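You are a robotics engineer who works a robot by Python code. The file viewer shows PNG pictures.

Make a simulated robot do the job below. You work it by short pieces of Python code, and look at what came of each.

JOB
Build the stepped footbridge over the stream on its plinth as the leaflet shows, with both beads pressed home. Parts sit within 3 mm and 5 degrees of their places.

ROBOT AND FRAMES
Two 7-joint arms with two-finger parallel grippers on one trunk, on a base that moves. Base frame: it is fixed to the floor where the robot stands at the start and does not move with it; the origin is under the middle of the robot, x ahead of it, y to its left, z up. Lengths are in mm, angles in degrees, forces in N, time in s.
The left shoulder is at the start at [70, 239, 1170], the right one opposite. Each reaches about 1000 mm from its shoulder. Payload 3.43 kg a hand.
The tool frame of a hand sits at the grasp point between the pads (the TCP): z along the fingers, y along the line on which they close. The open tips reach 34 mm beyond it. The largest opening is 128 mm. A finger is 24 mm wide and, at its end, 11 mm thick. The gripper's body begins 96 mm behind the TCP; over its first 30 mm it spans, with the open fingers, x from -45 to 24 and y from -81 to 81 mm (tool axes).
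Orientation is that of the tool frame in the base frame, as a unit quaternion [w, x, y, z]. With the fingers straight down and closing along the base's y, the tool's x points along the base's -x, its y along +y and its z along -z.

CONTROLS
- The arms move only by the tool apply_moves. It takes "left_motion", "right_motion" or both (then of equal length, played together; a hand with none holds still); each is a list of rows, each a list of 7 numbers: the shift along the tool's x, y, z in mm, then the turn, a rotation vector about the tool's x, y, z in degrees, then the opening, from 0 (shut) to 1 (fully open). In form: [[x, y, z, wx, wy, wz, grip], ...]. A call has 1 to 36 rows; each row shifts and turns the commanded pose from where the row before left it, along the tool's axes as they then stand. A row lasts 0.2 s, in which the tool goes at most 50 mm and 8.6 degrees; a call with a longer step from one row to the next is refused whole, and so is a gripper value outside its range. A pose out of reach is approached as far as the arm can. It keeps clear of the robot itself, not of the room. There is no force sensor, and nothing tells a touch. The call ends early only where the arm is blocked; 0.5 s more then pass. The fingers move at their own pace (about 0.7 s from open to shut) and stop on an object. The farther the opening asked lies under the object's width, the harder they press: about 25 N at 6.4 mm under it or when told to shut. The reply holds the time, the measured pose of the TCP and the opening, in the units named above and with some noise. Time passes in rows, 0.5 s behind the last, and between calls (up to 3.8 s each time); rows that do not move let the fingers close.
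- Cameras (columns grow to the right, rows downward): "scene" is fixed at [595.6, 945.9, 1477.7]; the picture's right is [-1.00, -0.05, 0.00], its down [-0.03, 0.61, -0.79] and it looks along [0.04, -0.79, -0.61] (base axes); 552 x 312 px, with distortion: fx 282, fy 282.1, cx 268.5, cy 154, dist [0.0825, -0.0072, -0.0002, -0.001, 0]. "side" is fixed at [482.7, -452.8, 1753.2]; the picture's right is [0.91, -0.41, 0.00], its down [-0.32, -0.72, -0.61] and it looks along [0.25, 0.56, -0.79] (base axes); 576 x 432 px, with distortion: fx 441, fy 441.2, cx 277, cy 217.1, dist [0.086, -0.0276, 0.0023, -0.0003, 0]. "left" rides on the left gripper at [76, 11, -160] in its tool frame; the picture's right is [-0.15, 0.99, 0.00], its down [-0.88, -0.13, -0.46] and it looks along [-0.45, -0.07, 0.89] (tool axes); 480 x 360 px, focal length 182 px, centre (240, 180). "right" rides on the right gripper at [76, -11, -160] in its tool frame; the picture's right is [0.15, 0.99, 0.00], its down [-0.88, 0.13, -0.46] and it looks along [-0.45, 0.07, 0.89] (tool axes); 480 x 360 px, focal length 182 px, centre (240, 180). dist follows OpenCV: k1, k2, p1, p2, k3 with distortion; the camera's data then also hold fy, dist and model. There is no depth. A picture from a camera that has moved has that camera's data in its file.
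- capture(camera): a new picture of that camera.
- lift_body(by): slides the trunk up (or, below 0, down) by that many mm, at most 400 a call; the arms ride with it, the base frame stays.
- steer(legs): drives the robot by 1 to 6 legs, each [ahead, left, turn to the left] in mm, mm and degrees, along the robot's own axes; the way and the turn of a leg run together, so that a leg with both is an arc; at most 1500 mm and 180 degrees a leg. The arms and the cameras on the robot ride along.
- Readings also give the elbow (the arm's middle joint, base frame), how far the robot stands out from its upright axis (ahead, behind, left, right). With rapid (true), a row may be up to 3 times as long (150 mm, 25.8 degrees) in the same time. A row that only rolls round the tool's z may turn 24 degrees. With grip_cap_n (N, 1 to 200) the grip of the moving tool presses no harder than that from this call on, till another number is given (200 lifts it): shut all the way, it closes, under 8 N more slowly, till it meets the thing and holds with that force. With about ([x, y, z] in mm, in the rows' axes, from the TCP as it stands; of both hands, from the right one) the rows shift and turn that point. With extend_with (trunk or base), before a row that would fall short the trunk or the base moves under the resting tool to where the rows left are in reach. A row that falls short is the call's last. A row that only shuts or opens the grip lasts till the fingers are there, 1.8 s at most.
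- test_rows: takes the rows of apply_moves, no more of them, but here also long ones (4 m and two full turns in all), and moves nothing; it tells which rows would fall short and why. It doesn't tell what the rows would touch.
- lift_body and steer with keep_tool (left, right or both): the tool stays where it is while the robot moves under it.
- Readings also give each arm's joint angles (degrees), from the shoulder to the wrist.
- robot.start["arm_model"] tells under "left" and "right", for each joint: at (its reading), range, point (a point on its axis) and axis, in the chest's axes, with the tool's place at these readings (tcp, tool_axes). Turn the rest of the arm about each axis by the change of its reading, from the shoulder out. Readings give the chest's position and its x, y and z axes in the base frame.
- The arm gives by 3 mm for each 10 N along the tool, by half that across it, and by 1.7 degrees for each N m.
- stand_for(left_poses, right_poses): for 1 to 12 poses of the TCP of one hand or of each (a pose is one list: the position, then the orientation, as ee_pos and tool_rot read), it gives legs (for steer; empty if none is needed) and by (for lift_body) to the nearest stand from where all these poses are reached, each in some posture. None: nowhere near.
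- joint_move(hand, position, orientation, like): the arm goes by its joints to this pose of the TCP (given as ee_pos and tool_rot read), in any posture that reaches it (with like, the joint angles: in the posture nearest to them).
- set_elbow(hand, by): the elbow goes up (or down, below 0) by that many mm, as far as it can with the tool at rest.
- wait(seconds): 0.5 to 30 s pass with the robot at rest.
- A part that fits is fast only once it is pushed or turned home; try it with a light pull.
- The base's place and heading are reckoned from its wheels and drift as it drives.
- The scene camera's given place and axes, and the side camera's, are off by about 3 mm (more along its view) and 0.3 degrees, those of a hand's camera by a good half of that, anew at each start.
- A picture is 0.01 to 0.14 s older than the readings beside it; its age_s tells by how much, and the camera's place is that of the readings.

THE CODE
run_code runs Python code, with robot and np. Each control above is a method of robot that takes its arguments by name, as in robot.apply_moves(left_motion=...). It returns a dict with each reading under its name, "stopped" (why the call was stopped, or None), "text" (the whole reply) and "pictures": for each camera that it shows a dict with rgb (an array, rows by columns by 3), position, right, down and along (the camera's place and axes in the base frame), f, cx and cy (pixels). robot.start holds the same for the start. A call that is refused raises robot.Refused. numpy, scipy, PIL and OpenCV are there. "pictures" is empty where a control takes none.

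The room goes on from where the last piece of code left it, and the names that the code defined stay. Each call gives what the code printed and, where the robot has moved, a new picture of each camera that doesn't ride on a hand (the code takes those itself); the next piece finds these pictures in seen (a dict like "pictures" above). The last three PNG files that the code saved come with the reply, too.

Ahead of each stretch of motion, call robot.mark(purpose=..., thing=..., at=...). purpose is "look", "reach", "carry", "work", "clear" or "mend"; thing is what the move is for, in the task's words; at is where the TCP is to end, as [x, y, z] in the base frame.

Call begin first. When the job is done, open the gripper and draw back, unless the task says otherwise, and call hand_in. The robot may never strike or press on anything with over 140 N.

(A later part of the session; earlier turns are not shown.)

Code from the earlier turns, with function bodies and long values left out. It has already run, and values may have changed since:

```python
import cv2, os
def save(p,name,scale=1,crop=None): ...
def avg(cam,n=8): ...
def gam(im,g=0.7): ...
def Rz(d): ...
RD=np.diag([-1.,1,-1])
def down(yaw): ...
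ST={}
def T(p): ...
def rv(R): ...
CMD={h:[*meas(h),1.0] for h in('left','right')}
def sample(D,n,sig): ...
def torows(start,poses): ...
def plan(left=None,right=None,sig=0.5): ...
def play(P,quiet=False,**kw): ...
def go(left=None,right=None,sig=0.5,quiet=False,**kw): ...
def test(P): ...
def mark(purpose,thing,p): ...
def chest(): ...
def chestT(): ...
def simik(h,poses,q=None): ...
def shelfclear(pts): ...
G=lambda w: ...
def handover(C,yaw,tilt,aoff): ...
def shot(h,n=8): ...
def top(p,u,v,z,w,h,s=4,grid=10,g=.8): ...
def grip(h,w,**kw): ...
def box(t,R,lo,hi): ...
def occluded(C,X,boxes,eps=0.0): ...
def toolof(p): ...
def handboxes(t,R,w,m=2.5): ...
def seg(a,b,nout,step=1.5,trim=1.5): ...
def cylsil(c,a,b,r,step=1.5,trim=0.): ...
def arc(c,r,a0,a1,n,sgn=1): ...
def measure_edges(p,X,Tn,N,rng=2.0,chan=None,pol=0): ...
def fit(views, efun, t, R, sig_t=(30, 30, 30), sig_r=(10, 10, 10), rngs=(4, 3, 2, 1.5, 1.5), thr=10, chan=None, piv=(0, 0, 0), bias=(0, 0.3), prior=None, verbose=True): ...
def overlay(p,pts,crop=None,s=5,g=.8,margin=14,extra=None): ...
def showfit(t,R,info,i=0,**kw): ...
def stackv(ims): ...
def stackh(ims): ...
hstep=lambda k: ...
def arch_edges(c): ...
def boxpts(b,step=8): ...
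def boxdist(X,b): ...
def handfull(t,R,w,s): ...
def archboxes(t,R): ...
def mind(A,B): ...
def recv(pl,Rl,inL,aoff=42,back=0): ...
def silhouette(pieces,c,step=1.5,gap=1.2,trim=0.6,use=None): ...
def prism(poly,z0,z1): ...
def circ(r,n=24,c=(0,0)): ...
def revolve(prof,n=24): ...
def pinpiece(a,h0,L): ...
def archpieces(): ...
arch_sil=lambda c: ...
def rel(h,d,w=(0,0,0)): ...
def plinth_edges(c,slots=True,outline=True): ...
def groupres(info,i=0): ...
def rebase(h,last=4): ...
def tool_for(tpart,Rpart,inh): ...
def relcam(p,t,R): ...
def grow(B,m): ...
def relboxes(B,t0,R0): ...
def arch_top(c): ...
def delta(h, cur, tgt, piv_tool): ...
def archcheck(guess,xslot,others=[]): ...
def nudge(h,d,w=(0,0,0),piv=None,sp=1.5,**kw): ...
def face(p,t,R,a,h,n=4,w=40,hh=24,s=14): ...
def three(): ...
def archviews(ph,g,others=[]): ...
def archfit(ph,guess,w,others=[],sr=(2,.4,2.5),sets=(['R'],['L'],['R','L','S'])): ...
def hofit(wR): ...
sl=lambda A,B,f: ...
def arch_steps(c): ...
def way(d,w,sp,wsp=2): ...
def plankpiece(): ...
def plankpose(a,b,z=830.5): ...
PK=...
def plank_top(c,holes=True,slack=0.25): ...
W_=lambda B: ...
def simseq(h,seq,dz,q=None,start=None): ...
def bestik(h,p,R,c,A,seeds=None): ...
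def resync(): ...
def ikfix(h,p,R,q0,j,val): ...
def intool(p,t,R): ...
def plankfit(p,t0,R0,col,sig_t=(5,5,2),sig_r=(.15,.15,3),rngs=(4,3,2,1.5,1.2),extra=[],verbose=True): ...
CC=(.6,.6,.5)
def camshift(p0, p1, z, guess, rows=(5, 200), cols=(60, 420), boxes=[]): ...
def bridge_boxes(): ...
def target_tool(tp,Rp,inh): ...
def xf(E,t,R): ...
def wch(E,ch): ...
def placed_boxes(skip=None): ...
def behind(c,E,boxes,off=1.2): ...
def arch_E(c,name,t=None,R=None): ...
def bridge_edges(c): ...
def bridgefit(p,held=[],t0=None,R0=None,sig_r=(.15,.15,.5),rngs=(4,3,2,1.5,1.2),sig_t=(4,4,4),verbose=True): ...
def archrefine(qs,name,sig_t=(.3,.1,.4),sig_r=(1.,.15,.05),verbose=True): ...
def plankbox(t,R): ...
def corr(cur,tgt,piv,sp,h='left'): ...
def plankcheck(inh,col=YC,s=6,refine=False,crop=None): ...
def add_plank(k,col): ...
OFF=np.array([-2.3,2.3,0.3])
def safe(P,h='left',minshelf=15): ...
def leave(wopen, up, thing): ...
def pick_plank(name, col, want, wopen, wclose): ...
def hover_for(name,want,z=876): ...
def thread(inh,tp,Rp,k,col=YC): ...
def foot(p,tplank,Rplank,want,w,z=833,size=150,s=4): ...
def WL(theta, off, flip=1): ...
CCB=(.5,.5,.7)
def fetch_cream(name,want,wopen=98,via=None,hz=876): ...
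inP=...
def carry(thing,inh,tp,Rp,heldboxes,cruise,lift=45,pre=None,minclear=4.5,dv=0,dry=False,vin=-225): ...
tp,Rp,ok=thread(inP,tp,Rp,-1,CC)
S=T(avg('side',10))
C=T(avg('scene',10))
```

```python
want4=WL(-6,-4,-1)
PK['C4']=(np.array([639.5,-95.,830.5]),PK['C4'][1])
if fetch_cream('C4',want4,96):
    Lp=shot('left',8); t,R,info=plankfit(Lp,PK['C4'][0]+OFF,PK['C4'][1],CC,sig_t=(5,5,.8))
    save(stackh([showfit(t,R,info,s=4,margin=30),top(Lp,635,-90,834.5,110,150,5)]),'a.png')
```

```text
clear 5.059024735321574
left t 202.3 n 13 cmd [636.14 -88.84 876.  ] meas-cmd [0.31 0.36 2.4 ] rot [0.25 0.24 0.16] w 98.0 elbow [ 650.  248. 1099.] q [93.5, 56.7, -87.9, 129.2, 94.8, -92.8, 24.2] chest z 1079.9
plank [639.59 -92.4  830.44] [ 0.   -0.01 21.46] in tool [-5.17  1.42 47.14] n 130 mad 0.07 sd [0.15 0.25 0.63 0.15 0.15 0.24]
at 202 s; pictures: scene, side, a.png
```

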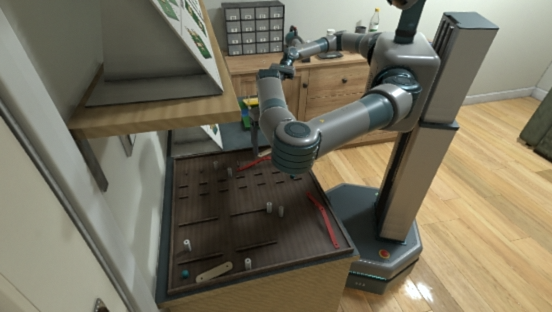

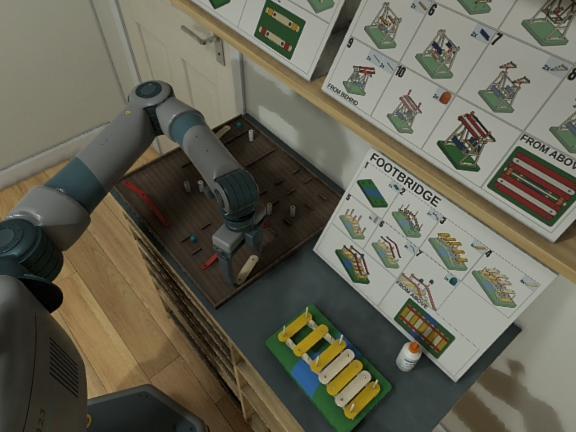

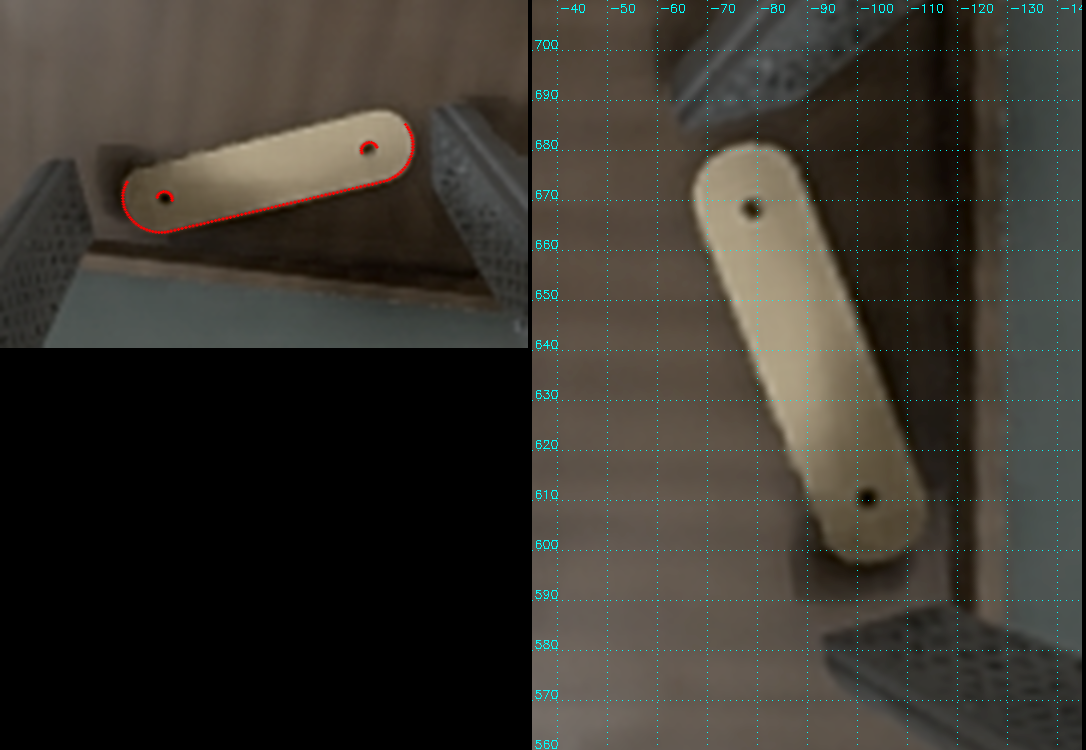

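```python
inP=pick_plank('C4',CC,want4,96,85)
if inP is not None and carry('cream plank',inP,(0,24,hstep(1)+12+4+2),np.eye(3),plankbox,965,lift=48,minclear=3,dv=2,dry=True) : pass
```

```text
plank [639.59 -92.4  830.45] [ 0.   -0.01 21.46] in tool [-5.16  1.42 47.13] n 130 mad 0.07 sd [0.15 0.25 0.63 0.15 0.15 0.24]
left t 203.5 n 5 cmd [638.29 -89.46 858.37] meas-cmd [0.43 0.52 2.53] rot [0.49 0.16 0.03] w 96.1 elbow [ 653.  250. 1089.] q [91.6, 56.6, -88.8, 129.0, 92.4, -91.7, 23.9] chest z 1079.9
plank [639.25 -93.21 830.09] [ 0.01 -0.01 21.49] in tool [-3.58 -0.78 29.34] n 124 mad 0.09 sd [0.15 0.25 0.6  0.15 0.15 0.23]
grip left t 205.0 w 88.6 meas-cmd [0.44 0.2  2.43] None
plank [639.03 -94.74 830.37] [-0.02  0.01 21.57] in tool [-4.6  -0.43 31.01] n 99 mad 0.07 sd [0.23 0.35 0.69 0.49 0.49 0.33]
held [-4.6  -0.43 31.01] [-0.04  0.24 -0.25]
clearance [np.float64(2.8284271247461525), np.float64(2.8284271247461525)] rows 14
at 205 s; pictures: scene, side, b.png
```

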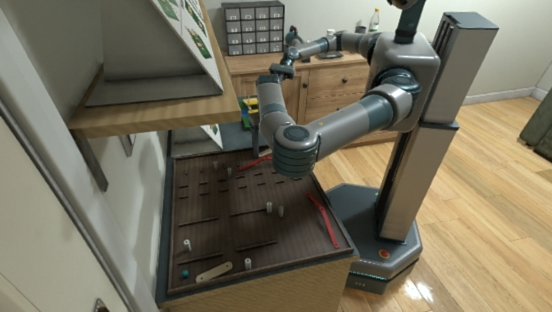

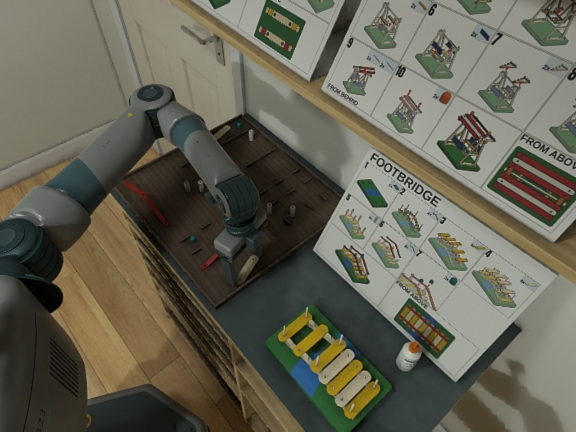

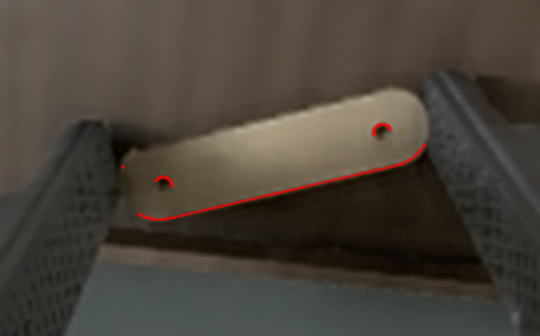

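```python
Lp=shot('left',12); tt,Rt=toolof(Lp)
t,R,info=fit([(Lp,handboxes(tt,Rt,Lp['w'],1.5))],plank_top,tt+Rt@np.array([-4,-.5,30.]),Rt@inP[1],sig_t=(3,3,.2),sig_r=(.3,.3,2),chan=CC,rngs=(3,2,1.5,1.2),bias=(.05,.12),verbose=False)
inP=intool(Lp,t,R); print(inP[0],rv(inP[1]@want4[1].T),info['n'],info['mad'])
if carry('cream plank',inP,(0,24.5,hstep(1)+12+4+4),np.eye(3),plankbox,962,lift=48,minclear=4,dv=2):
    tp,Rp,q=plankcheck(inP,CC)
```

```text
[-4.15 -0.4  30.  ] [-0.04  0.24 -0.24] 99 0.06696139456877875
clearance [np.float64(4.085848313749747), np.float64(4.085848313749747)] rows 14
left t 209.0 n 14 cmd [ 624.4  -354.49  929.48] meas-cmd [-0.77  0.94  1.72] rot [ 0.27  0.09 -0.09] w 88.6 elbow [ 687.  -19. 1138.] q [97.7, 19.5, -86.8, 99.7, 98.0, -94.3, 10.5] chest z 1081.7
bridge [ 624.14 -383.47  841.59] [-0.   -0.04  0.06] n 491 mad 0.16 | plank [-1.12 24.45 59.64] [ 0.13  0.11 -0.05] n 80 mad 0.10 | slip [ 0.09 -0.08 -0.02] [ 0.09  0.02 -0.12]
at 209 s; pictures: scene, side, a.png
```

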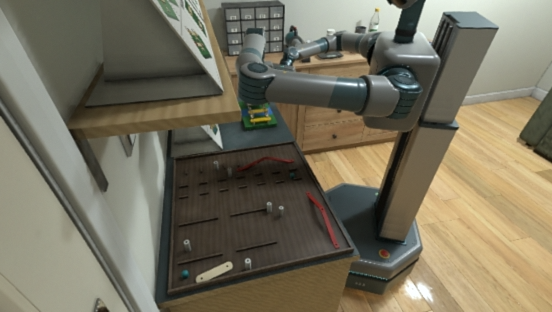

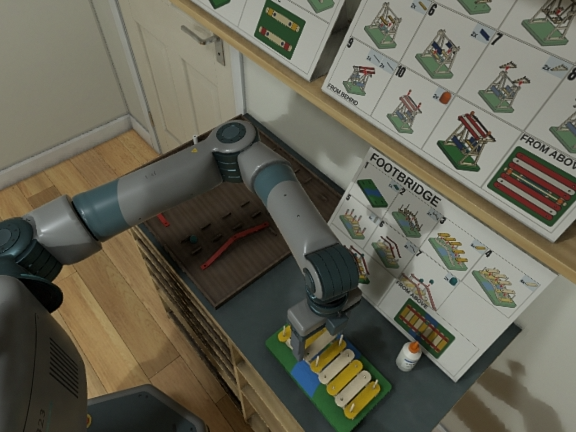

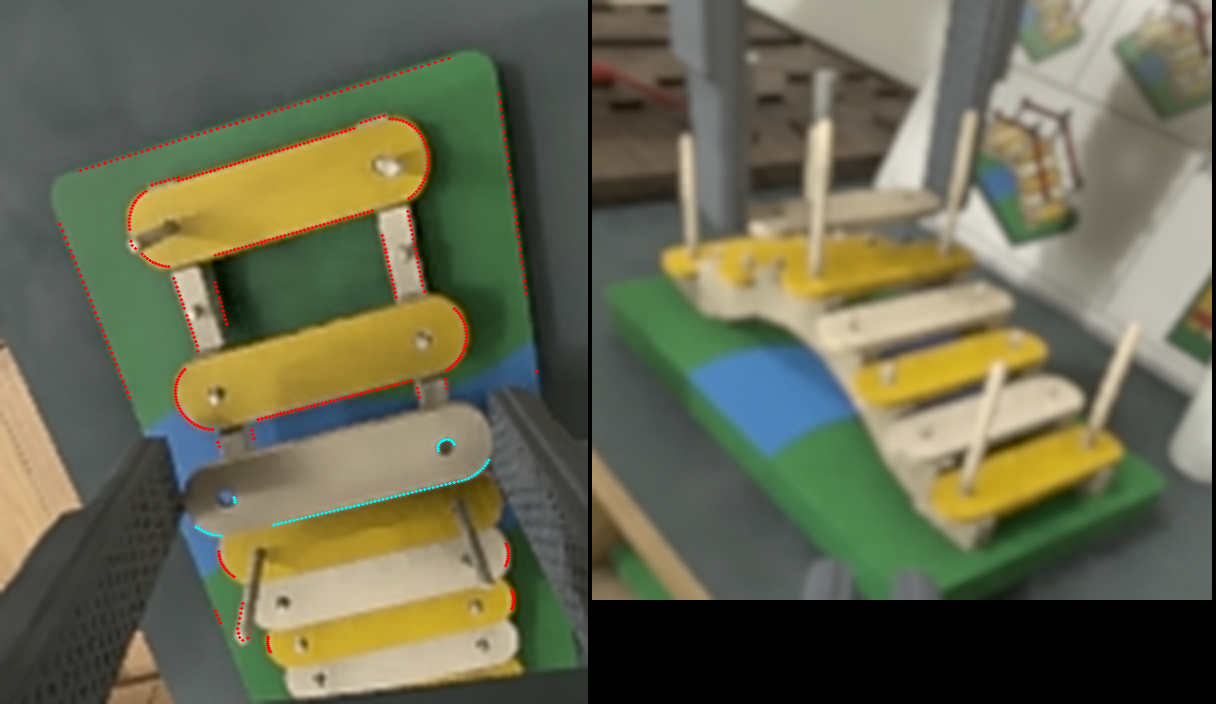

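```python
tp,Rp,ok=thread(inP,tp,Rp,1,CC); print(ok)
```

```text
bridge [ 624.7  -382.49  842.94] [-0.   -0.02  0.15] n 467 mad 0.18 | plank [ 0.27 23.71 40.1 ] [ 0.12  0.09 -0.17] n 91 mad 0.09 | slip [ 0.05 -0.25 -0.05] [ 0.02 -0.01 -0.08]
True
at 211 s; pictures: scene, side, a.png
```

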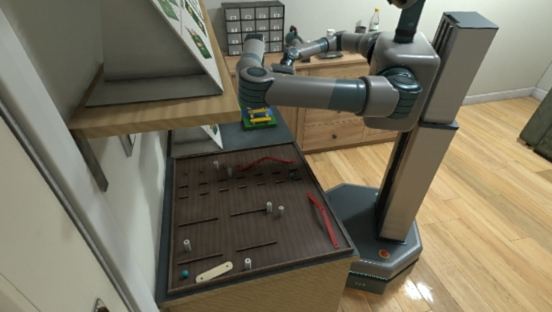

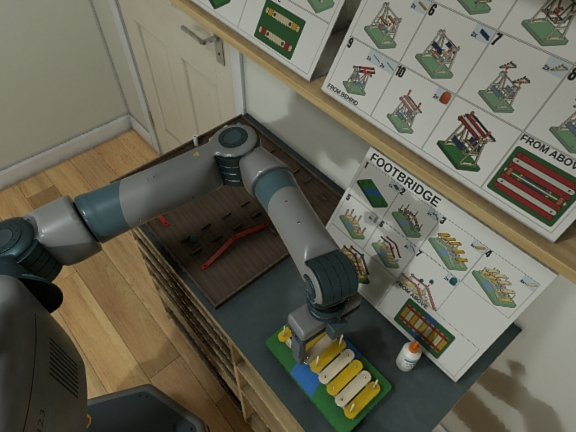

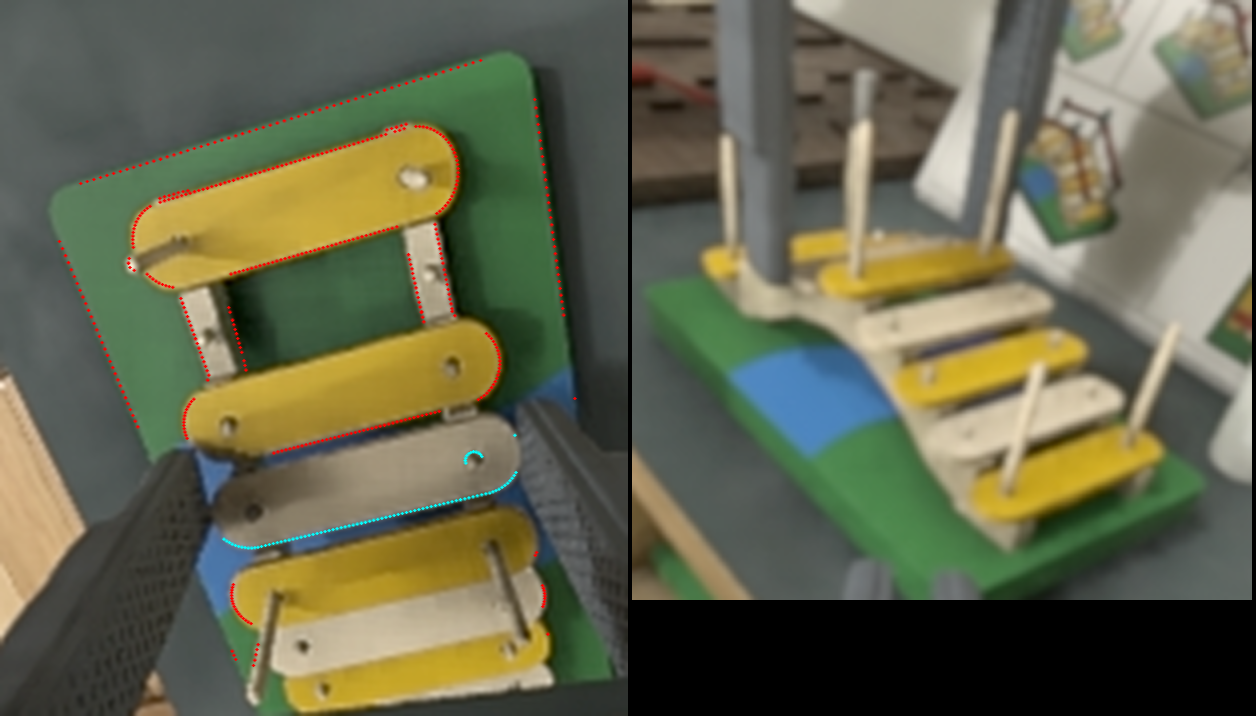

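```python
add_plank(1,CCB)
S=T(avg('side',16)); C=T(avg('scene',16))
save(stackh([top(S,875,335,830.5,110,210,5),top(C,875,335,830.5,110,210,5)]),'a.png')
print(S['position'],C['position'])
```

```text
[ 336.21 -570.08 1753.2 ] [ 837.14  740.71 1477.7 ]
at 211 s; pictures: a.png
```

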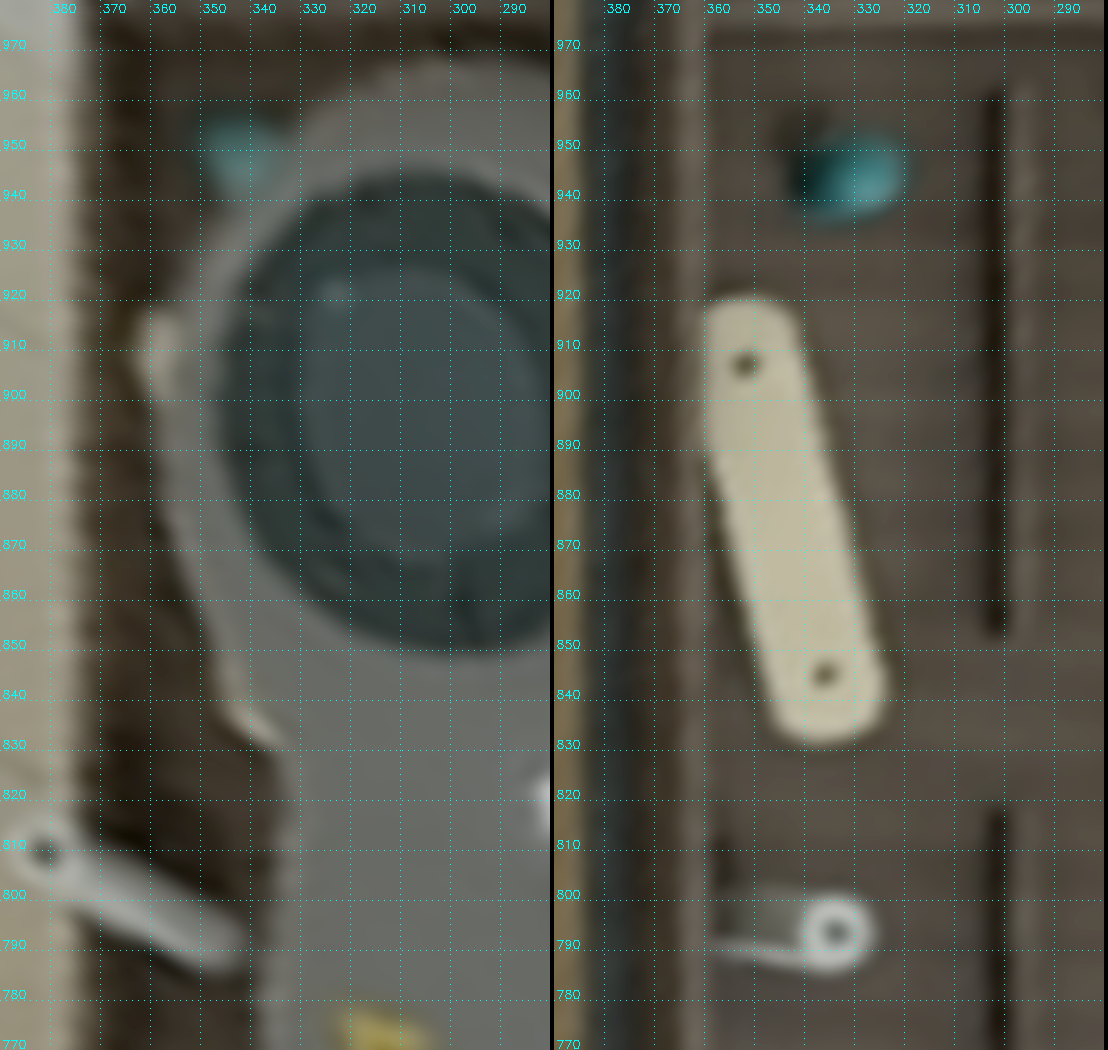

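```python
PK['C3']=(np.array([876,343.9,830.5])-OFF*[1,1,0]+[-1,0,0],Rz(14.2))
want3=WL(-7,-3.8,1)
ph,Rh=hover_for('C3',want3,880); print(ph,rv(Rh@RD.T))
p=CMD['left'][0]; y0=rv(CMD['left'][1]@RD.T)[2]; y1=rv(Rh@RD.T)[2]
def path3():
    return [((623,-240,945),None,G(103)),((735,30,948),down((y0+y1)/2),None,42,8.2),(ph+[-10,-22,40],Rh,G(96),42,8.2),(ph,None,None,18)]
P=plan(left=[(p+[0,0,7],None,G(103),14),(p+[0,0,25],None,None,30)]+path3())
o=simik('left',P['left']); print(len(o)); print(np.array([x[0] for x in o])[::4].round()); print(o[-1][0].round(), o[-1][1].round()); print(min(shelfclear(x[1]) for x in o)); print(test(P))
```

```text
[875.48 340.13 880.  ] [ 0.   0.  97.2]
33
[[  96.   20.  -88.   99.   96.  -93.   10.]
 [  98.   34.  -85.  114.  100.  -95.   12.]
 [ 100.   47.  -86.  118.  101.  -96.   33.]
 [ 101.   59.  -88.  118.  101.  -97.   53.]
 [ 103.   70.  -89.  114.   99.  -99.   71.]
 [ 103.   77.  -91.  105.   96. -100.   86.]
 [ 102.   81.  -92.   92.   92. -100.  101.]
 [ 102.   81.  -93.   74.   90.  -99.  114.]
 [  98.   81.  -95.   68.   90.  -93.  111.]]
[ 98.  81. -95.  68.  90. -93. 111.] [[ 234.  -12. 1083.]
 [ 267.   57. 1083.]
 [ 342.  162. 1086.]
 [ 541.  387. 1096.]
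 [ 653.  394. 1102.]
 [ 875.  340. 1116.]
 [ 876.  340. 1061.]]
37.96876485809641
every row is in reach
at 211 s; pictures: scene, side
```

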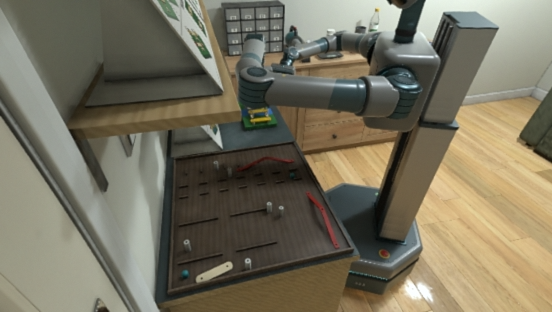

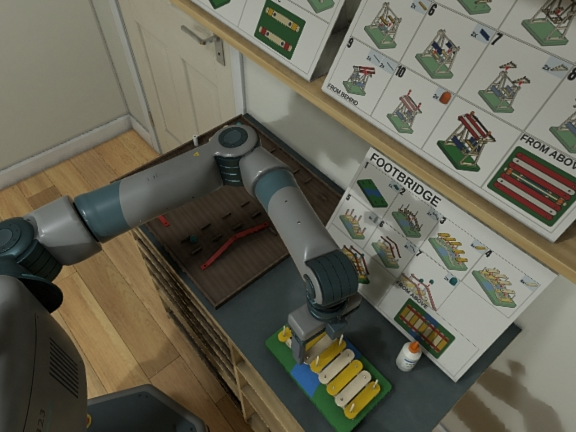

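```python
W=leave(103,max(936-CMD['left'][0][2],14),'cream plank')
P=plan(left=W+path3())
d=min(mind(handboxes(a,Ra,g*128,0),W_(bridge_boxes())) for a,Ra,g in P['left'] if a[1]<-200); print('clear',d)
if d>4 and safe(P):
    mark('reach','cream plank',ph-[0,0,20]); play(P)
    Lp=shot('left',12); t,R,info=plankfit(Lp,PK['C3'][0]+OFF,PK['C3'][1],CC,sig_t=(5,5,.8))
    save(stackh([showfit(t,R,info,s=4,margin=45),top(Lp,880,335,826.5,90,190,5),top(Lp,880,335,834.5,90,190,5)]),'a.png')
```

```text
clear 3.5196130531604535
at 212 s; pictures: scene, side
```

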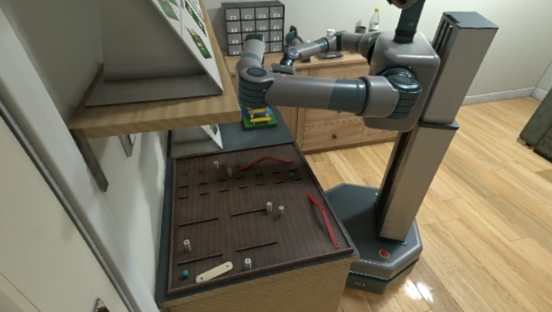

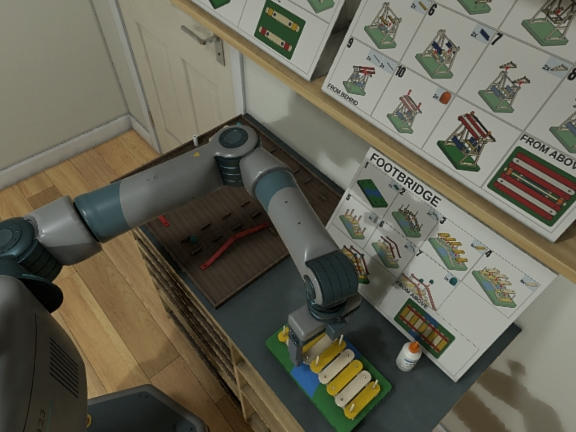

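```python
ds=[mind(handboxes(a,Ra,g*128,0),W_(bridge_boxes())) for a,Ra,g in P['left'] if a[1]<-200]; print(np.round(ds,1))
if np.argmin(ds)<=1 and min(ds[2:])>4 and safe(P):
    mark('reach','cream plank',ph-[0,0,20]); play(P)
    Lp=shot('left',12); t,R,info=plankfit(Lp,PK['C3'][0]+OFF,PK['C3'][1],CC,sig_t=(5,5,.8))
    save(stackh([showfit(t,R,info,s=4,margin=45),top(Lp,880,335,826.5,90,190,5),top(Lp,880,335,834.5,90,190,5)]),'a.png')
```

```text
[ 3.5  7.3 21.9 17.1 28.1 53.2]
left t 219.4 n 33 cmd [875.48 340.13 880.  ] meas-cmd [0.47 1.35 1.5 ] rot [ 0.01  0.16 -0.09] w 95.3 elbow [ 538.  390. 1092.] q [93.1, 81.2, -88.0, 69.3, 88.8, -94.9, 111.3] chest z 1085.2
plank [874.27 344.34 830.56] [-0.01  0.   13.88] in tool [-4.24  0.21 50.64] n 127 mad 0.14 sd [0.22 0.29 0.67 0.15 0.15 0.29]
at 219 s; pictures: scene, side, a.png
```

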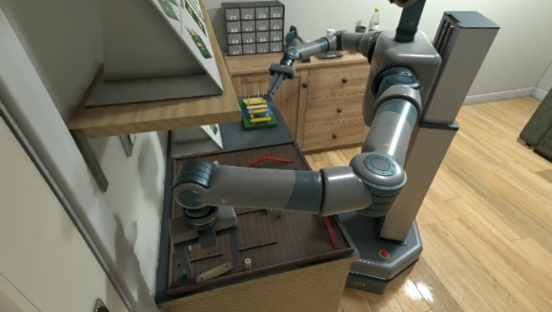

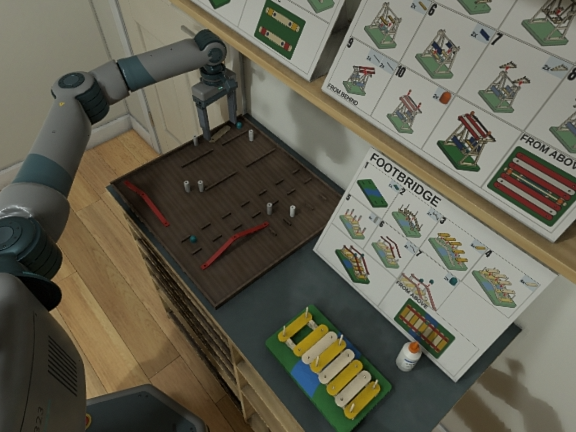

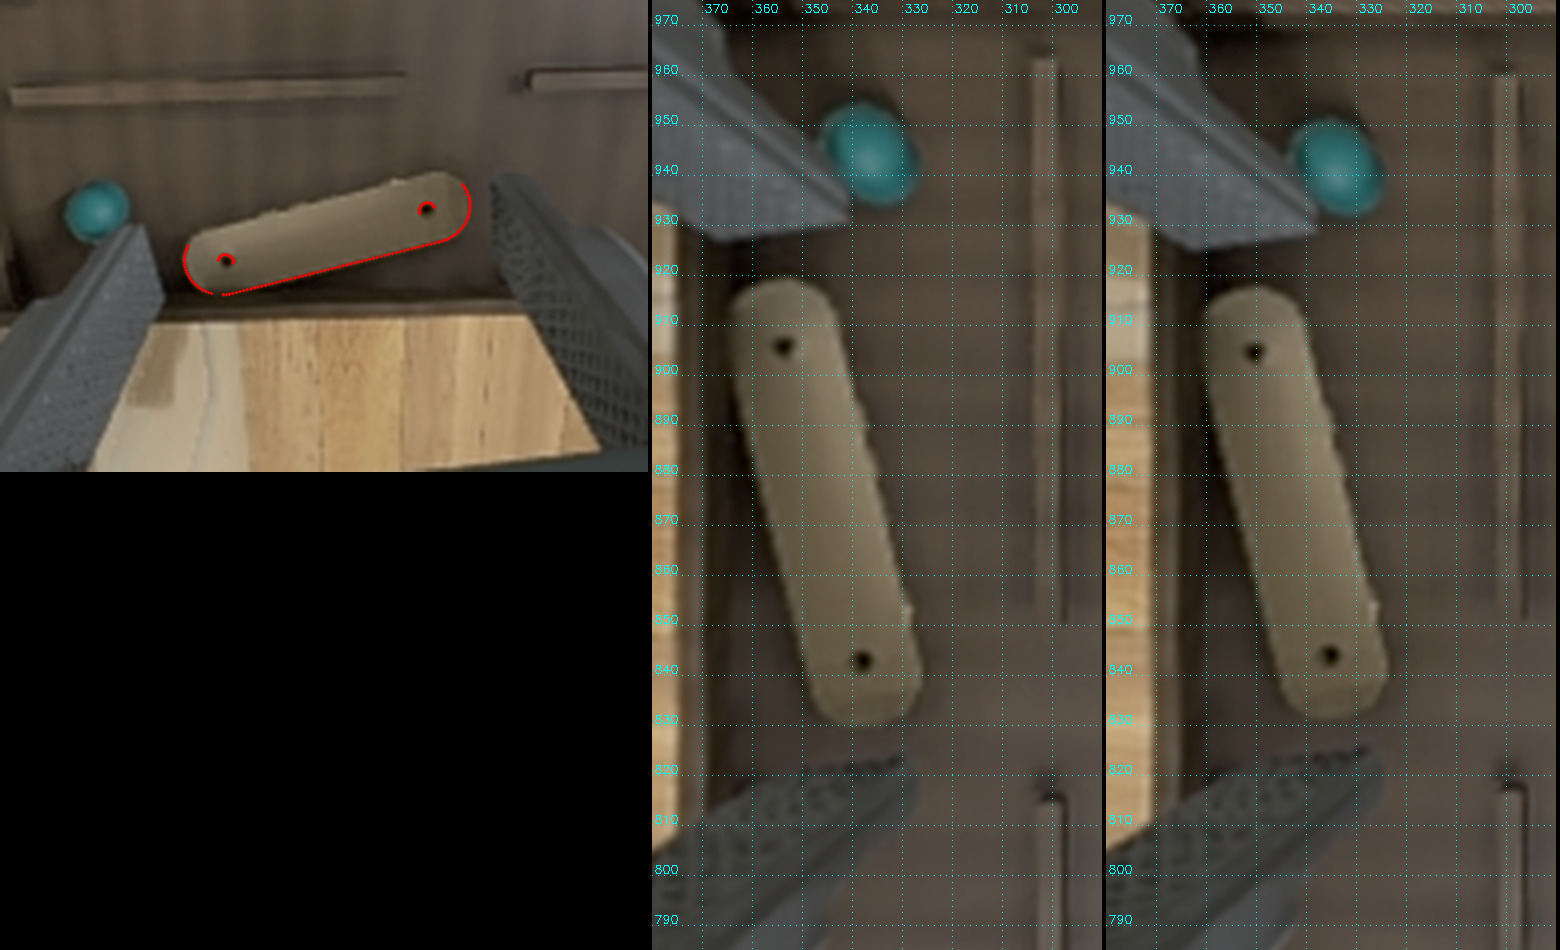

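```python
VIEWS={'C3hover':Lp}
want3=WL(-6,-3.0,1); want3=(want3[0]+[0,-.7],want3[1])
inP=pick_plank('C3',CC,want3,93.5,85)
Lp=shot('left',12); VIEWS['C3grip']=Lp
save(stackh([cv2.resize(gam(Lp['rgb'],.75),None,fx=2.5,fy=2.5,interpolation=cv2.INTER_CUBIC),top(Lp,880,335,826.5,90,180,5)]),'a.png')
```

```text
plank [874.27 344.34 830.56] [-0.01  0.   13.9 ] in tool [-4.24  0.22 50.63] n 127 mad 0.14 sd [0.22 0.29 0.67 0.15 0.15 0.29]
left t 220.9 n 6 cmd [873.96 341.17 858.87] meas-cmd [ 0.05 -0.27  2.33] rot [-0.14  0.33 -0.3 ] w 93.6 elbow [ 538.  395. 1086.] q [90.8, 81.6, -88.6, 69.8, 89.6, -92.2, 112.1] chest z 1085.2
plank [874.61 345.13 830.56] [-0.01  0.   13.75] in tool [-4.01 -1.45 31.14] n 106 mad 0.12 sd [0.17 0.29 0.63 0.15 0.15 0.3 ]
grip left t 221.7 w 88.6 meas-cmd [-0.07 -0.34  2.13] None
plank [874.42 343.69 830.72] [-0.04 -0.05 16.24] in tool [-2.85 -0.52 31.16] n 99 mad 0.08 sd [0.23 0.34 0.68 0.49 0.49 0.33]
held [-2.85 -0.52 31.16] [-0.1   0.29 -2.24]
at 222 s; pictures: scene, side, b.png, a.png
```

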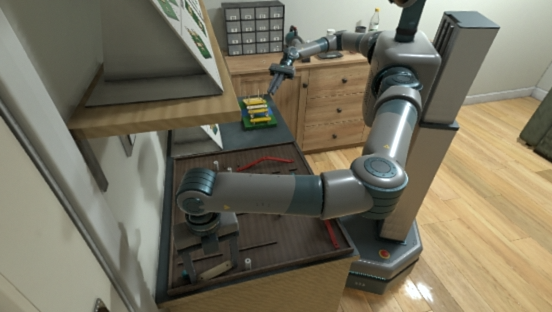

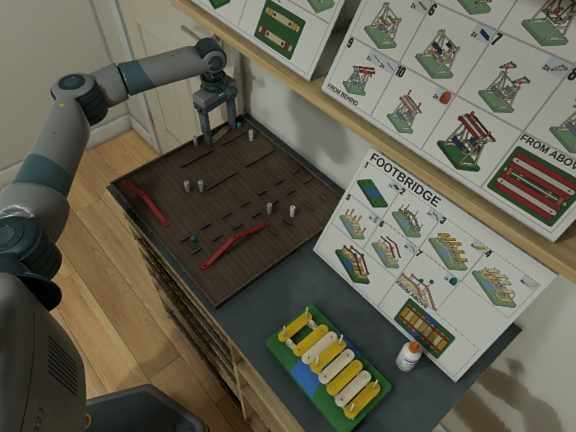

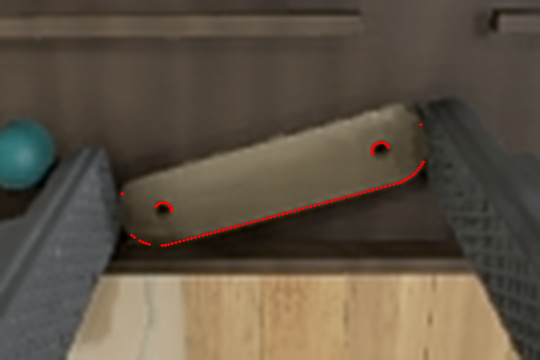

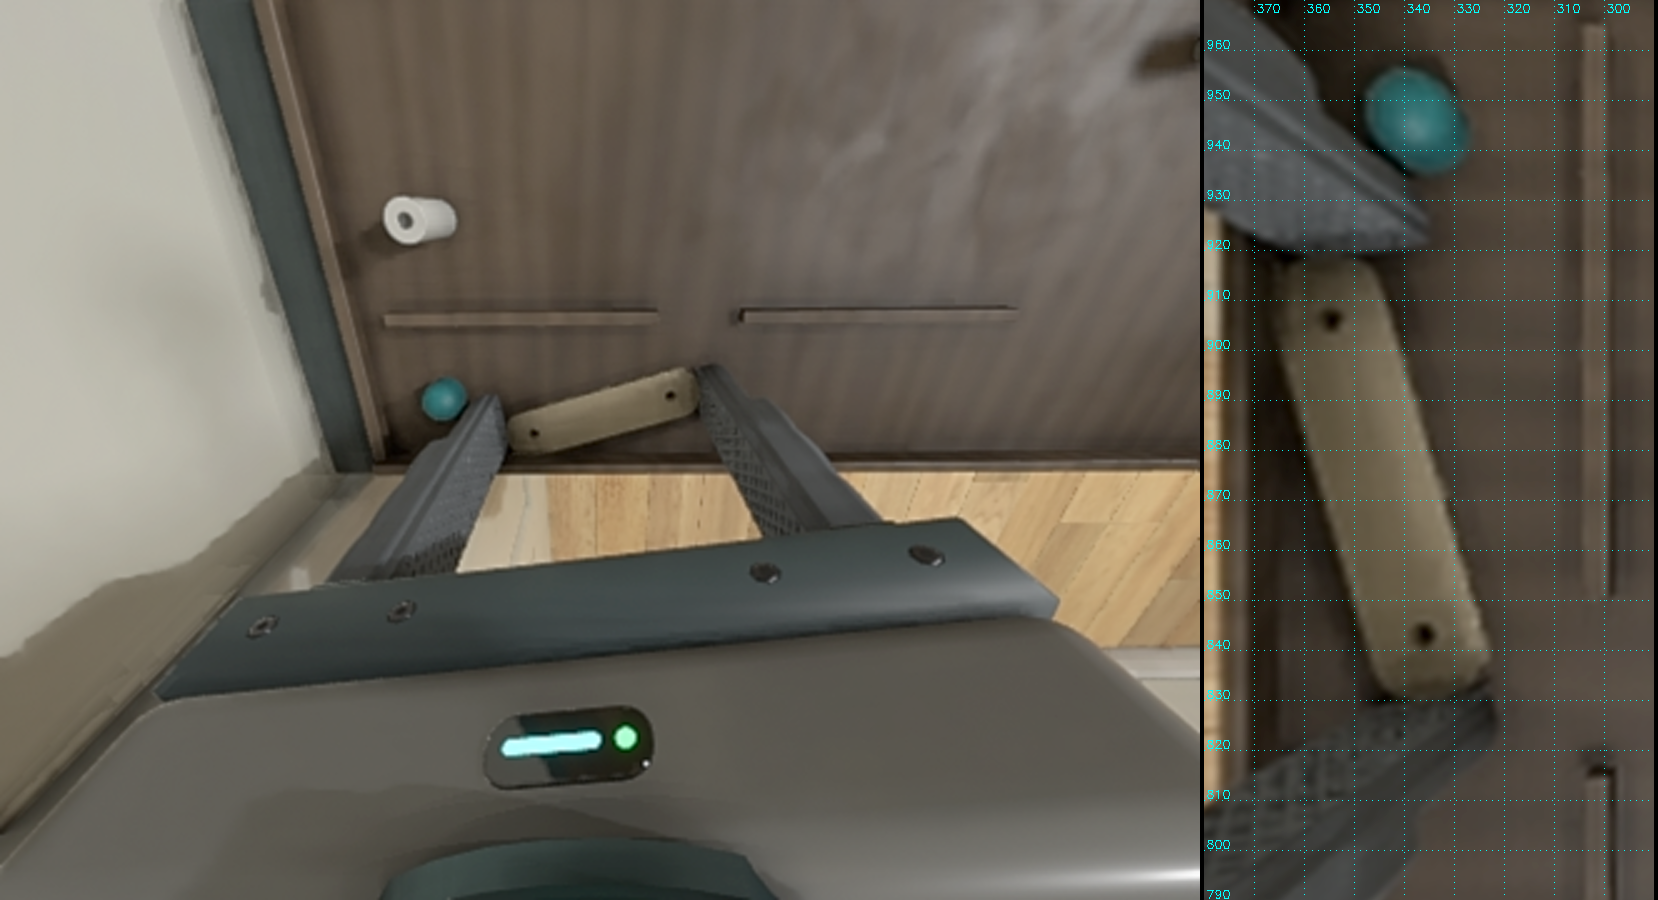

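```python
def inhand_plank(Lp,inh,z,col=CC):
    tt,Rt=toolof(Lp); a=inh[0]+np.array([.42,.06,-1])*(inh[0][2]-z)
    t,R,info=fit([(Lp,handboxes(tt,Rt,Lp['w'],1.5))],plank_top,tt+Rt@a,Rt@inh[1],sig_t=(3,3,.2),sig_r=(.3,.3,2),chan=col,rngs=(3,2,1.5,1.2),bias=(.05,.12),verbose=False)
    return intool(Lp,t,R)
inP=inhand_plank(Lp,inP,30.5); print(inP[0],rv(inP[1]@want3[1].T))
p=CMD['left'][0]
pre=[(p+[-12,-30,62],None,None,36),((735,30,950),down(7),None,42,8.2)]
if carry('cream plank',inP,(0,72.5,hstep(3)+12+4+4),np.eye(3),plankbox,953,lift=36,pre=pre,minclear=4,dv=1,vin=-215):
    tp,Rp,q=plankcheck(inP,CC)
```

```text
[-2.56 -0.52 30.5 ] [-0.1   0.31 -2.27]
clearance [np.float64(4.491840427070883), np.float64(4.491840427070883)] rows 32
left t 229.7 n 32 cmd [ 622.44 -313.32  913.98] meas-cmd [ 1.86 -0.2   1.42] rot [ 0.18  0.04 -0.17] w 88.6 elbow [ 599.  -34. 1348.] q [130.5, 11.5, -135.2, 106.4, 127.2, -52.7, 173.2] chest z 1084.9
bridge [ 624.23 -384.77  841.99] [-0.09 -0.06  0.08] n 484 mad 0.20 | plank [-0.53 73.86 44.07] [ 0.25 -0.07  0.08] n 65 mad 0.09 | slip [ 0.19 -0.12  0.03] [ 0.08  0.06 -0.24]
at 230 s; pictures: scene, side, a.png
```

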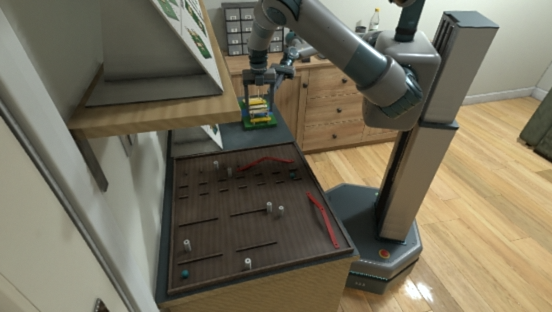

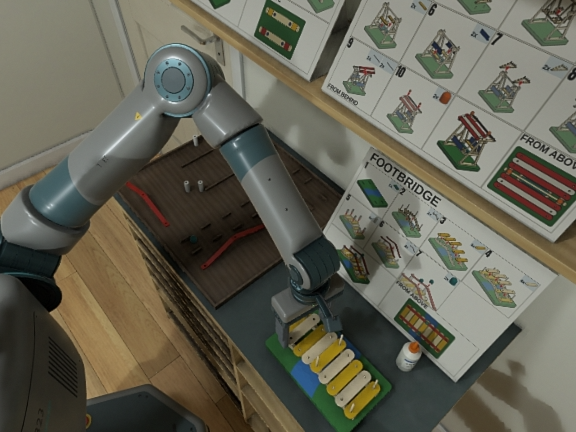

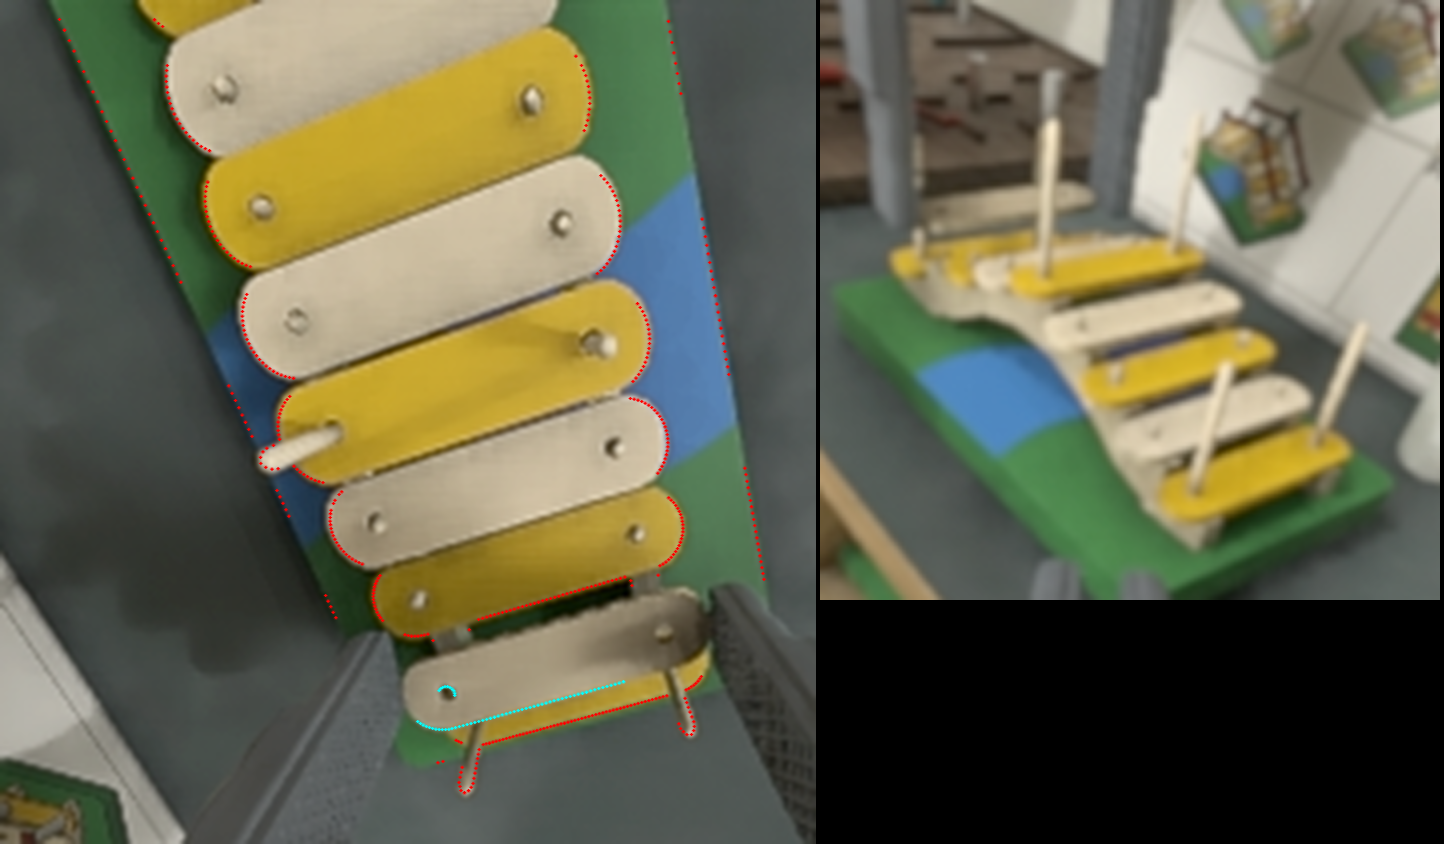

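```python
F180=Rz(180)
inP2=(inP[0],inP[1]@F180)   # the plank is symmetric
pt,Rt_=target_tool((-.6,72.5,hstep(3)+12+4+3),np.eye(3),inP2)
p,R,g=CMD['left']; print(rv(R@RD.T),rv(Rt_@RD.T),pt)
zt=p[2]+33; up=np.r_[p[:2],zt]
L=[(p+[0,0,7],R,g),(p+[0,0,22],R,g),(up,R@Rz(6),g)]
a=6
for da in (14,22,23,23,23,23,22,14): a+=da; L.append((up,R@Rz(a),g))
R2=L[-1][1]; print(rv(R2.T@Rt_))
L+=[(np.r_[(up[:2]+pt[:2])/2,zt-1],sl(R2,Rt_,.7),g),(np.r_[pt[:2],zt-8],Rt_,g),(pt+[0,0,13],Rt_,g),(pt+[0,0,4],Rt_,g),(pt,Rt_,g)]
P={'left':L}; BW=W_(bridge_boxes())
print(np.round([mind(plankbox(a+Ra@inP[0],Ra@inP[1])+handboxes(a,Ra,88.6,0),BW) for a,Ra,_ in L],1))
print(test(P)); print(simik('left',L)[-1][0].round())
```

```text
[ 0.14 -0.32 81.9 ] [ -0.34  -0.15 -98.1 ] [ 623.73 -308.08  912.98]
[ 0.24 -0.6  10.  ]
[10.6 10.6 10.2  7.6  8.4  9.9 18.1  9.5  8.1  8.1 12.1 12.9  7.9  7.9  7.4  3.5]
every row is in reach
[ 110.   24. -107.  107.  106.  -77.    6.]
at 230 s; pictures: scene, side
```

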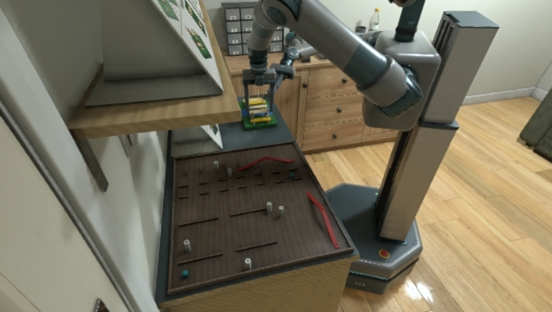

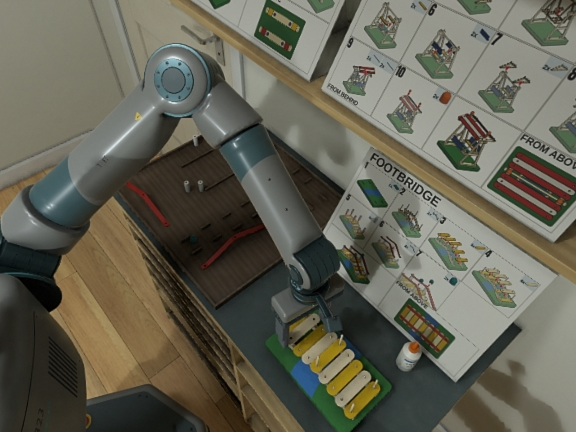

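```python
zt=p[2]+38; up=np.r_[p[:2],zt]
L=[(p+[0,0,8],R,g),(p+[0,0,26],R,g),(up,R@Rz(4),g)]
a=4
for da in (14,22,23,23,23,23,22,16): a+=da; L.append((up,R@Rz(a),g))
R2=L[-1][1]
L+=[(np.r_[(up[:2]+pt[:2])/2,zt],sl(R2,Rt_,.75),g),(np.r_[pt[:2],zt-4],Rt_,g),(np.r_[pt[:2],zt-16],Rt_,g),(pt+[0,0,11],Rt_,g),(pt+[0,0,3.5],Rt_,g),(pt,Rt_,g)]
mark('mend','cream plank',pt); play({'left':L}); inP=inP2
tp,Rp,q=plankcheck(inP,CC)
```

```text
left t 233.5 n 17 cmd [ 623.73 -308.08  912.98] meas-cmd [ 2.46 -1.1   1.62] rot [ 0.29 -0.14  0.24] w 88.6 elbow [ 676.   24. 1219.] q [110.9, 23.9, -107.1, 107.1, 106.1, -76.7, 6.6] chest z 1085.0
bridge [ 625.23 -381.86  841.18] [-0.01  0.    0.33] n 298 mad 0.14 | plank [-0.48 72.06 42.57] [ 0.35  0.11 -0.09] n 89 mad 0.09 | slip [ 0.16 -0.14 -0.03] [0.08 0.06 0.02]
at 233 s; pictures: scene, side, a.png
```

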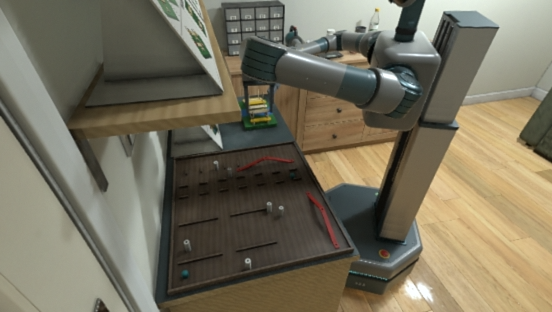

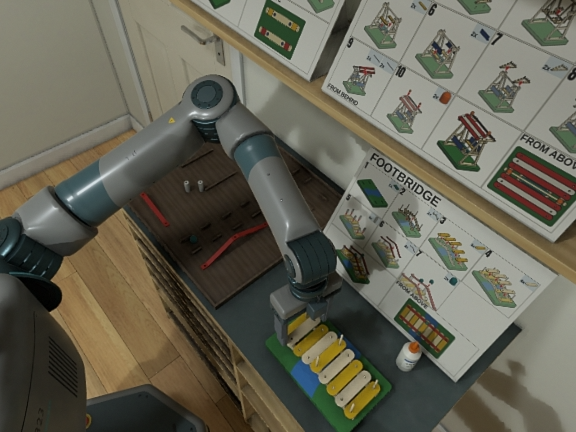

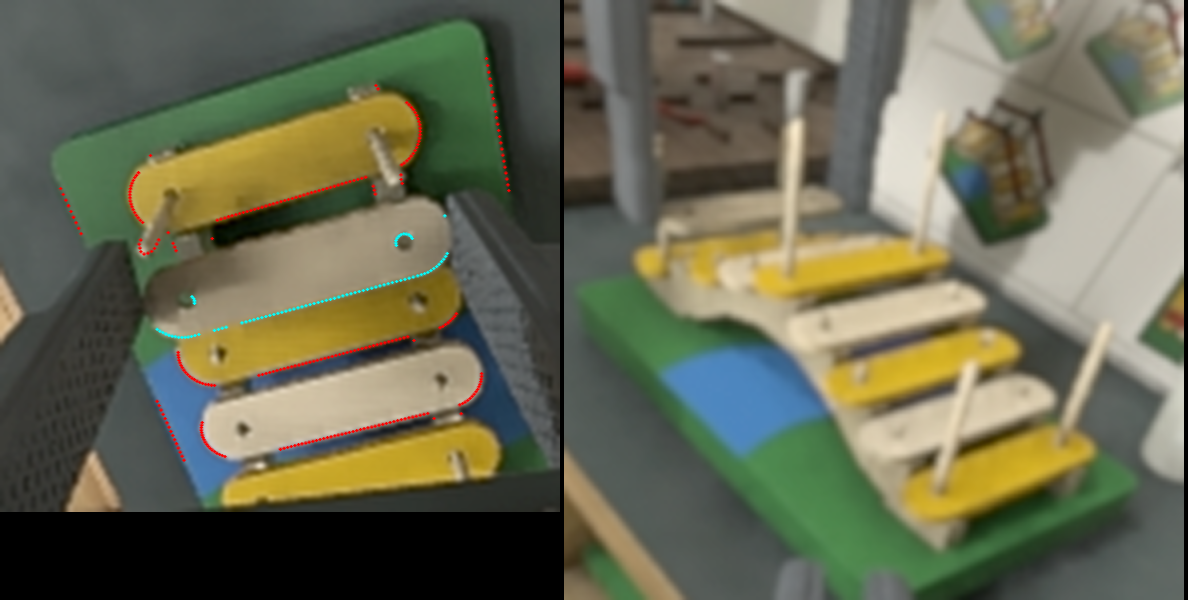

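```python
mark('carry','cream plank',CMD['left'][0]-[0,0,19])
tp,Rp,ok=thread(inP,tp-[0,.35,0],Rp,3,CC); print(ok)
```

```text
bridge [ 624.46 -382.05  842.33] [0.02 0.01 0.22] n 175 mad 0.10 | plank [-0.45 71.7  23.96] [ 0.05 -0.12 -0.08] n 101 mad 0.09 | slip [-0.01 -0.06 -0.09] [-0.02 -0.08  0.06]
True
at 236 s; pictures: scene, side, a.png
```

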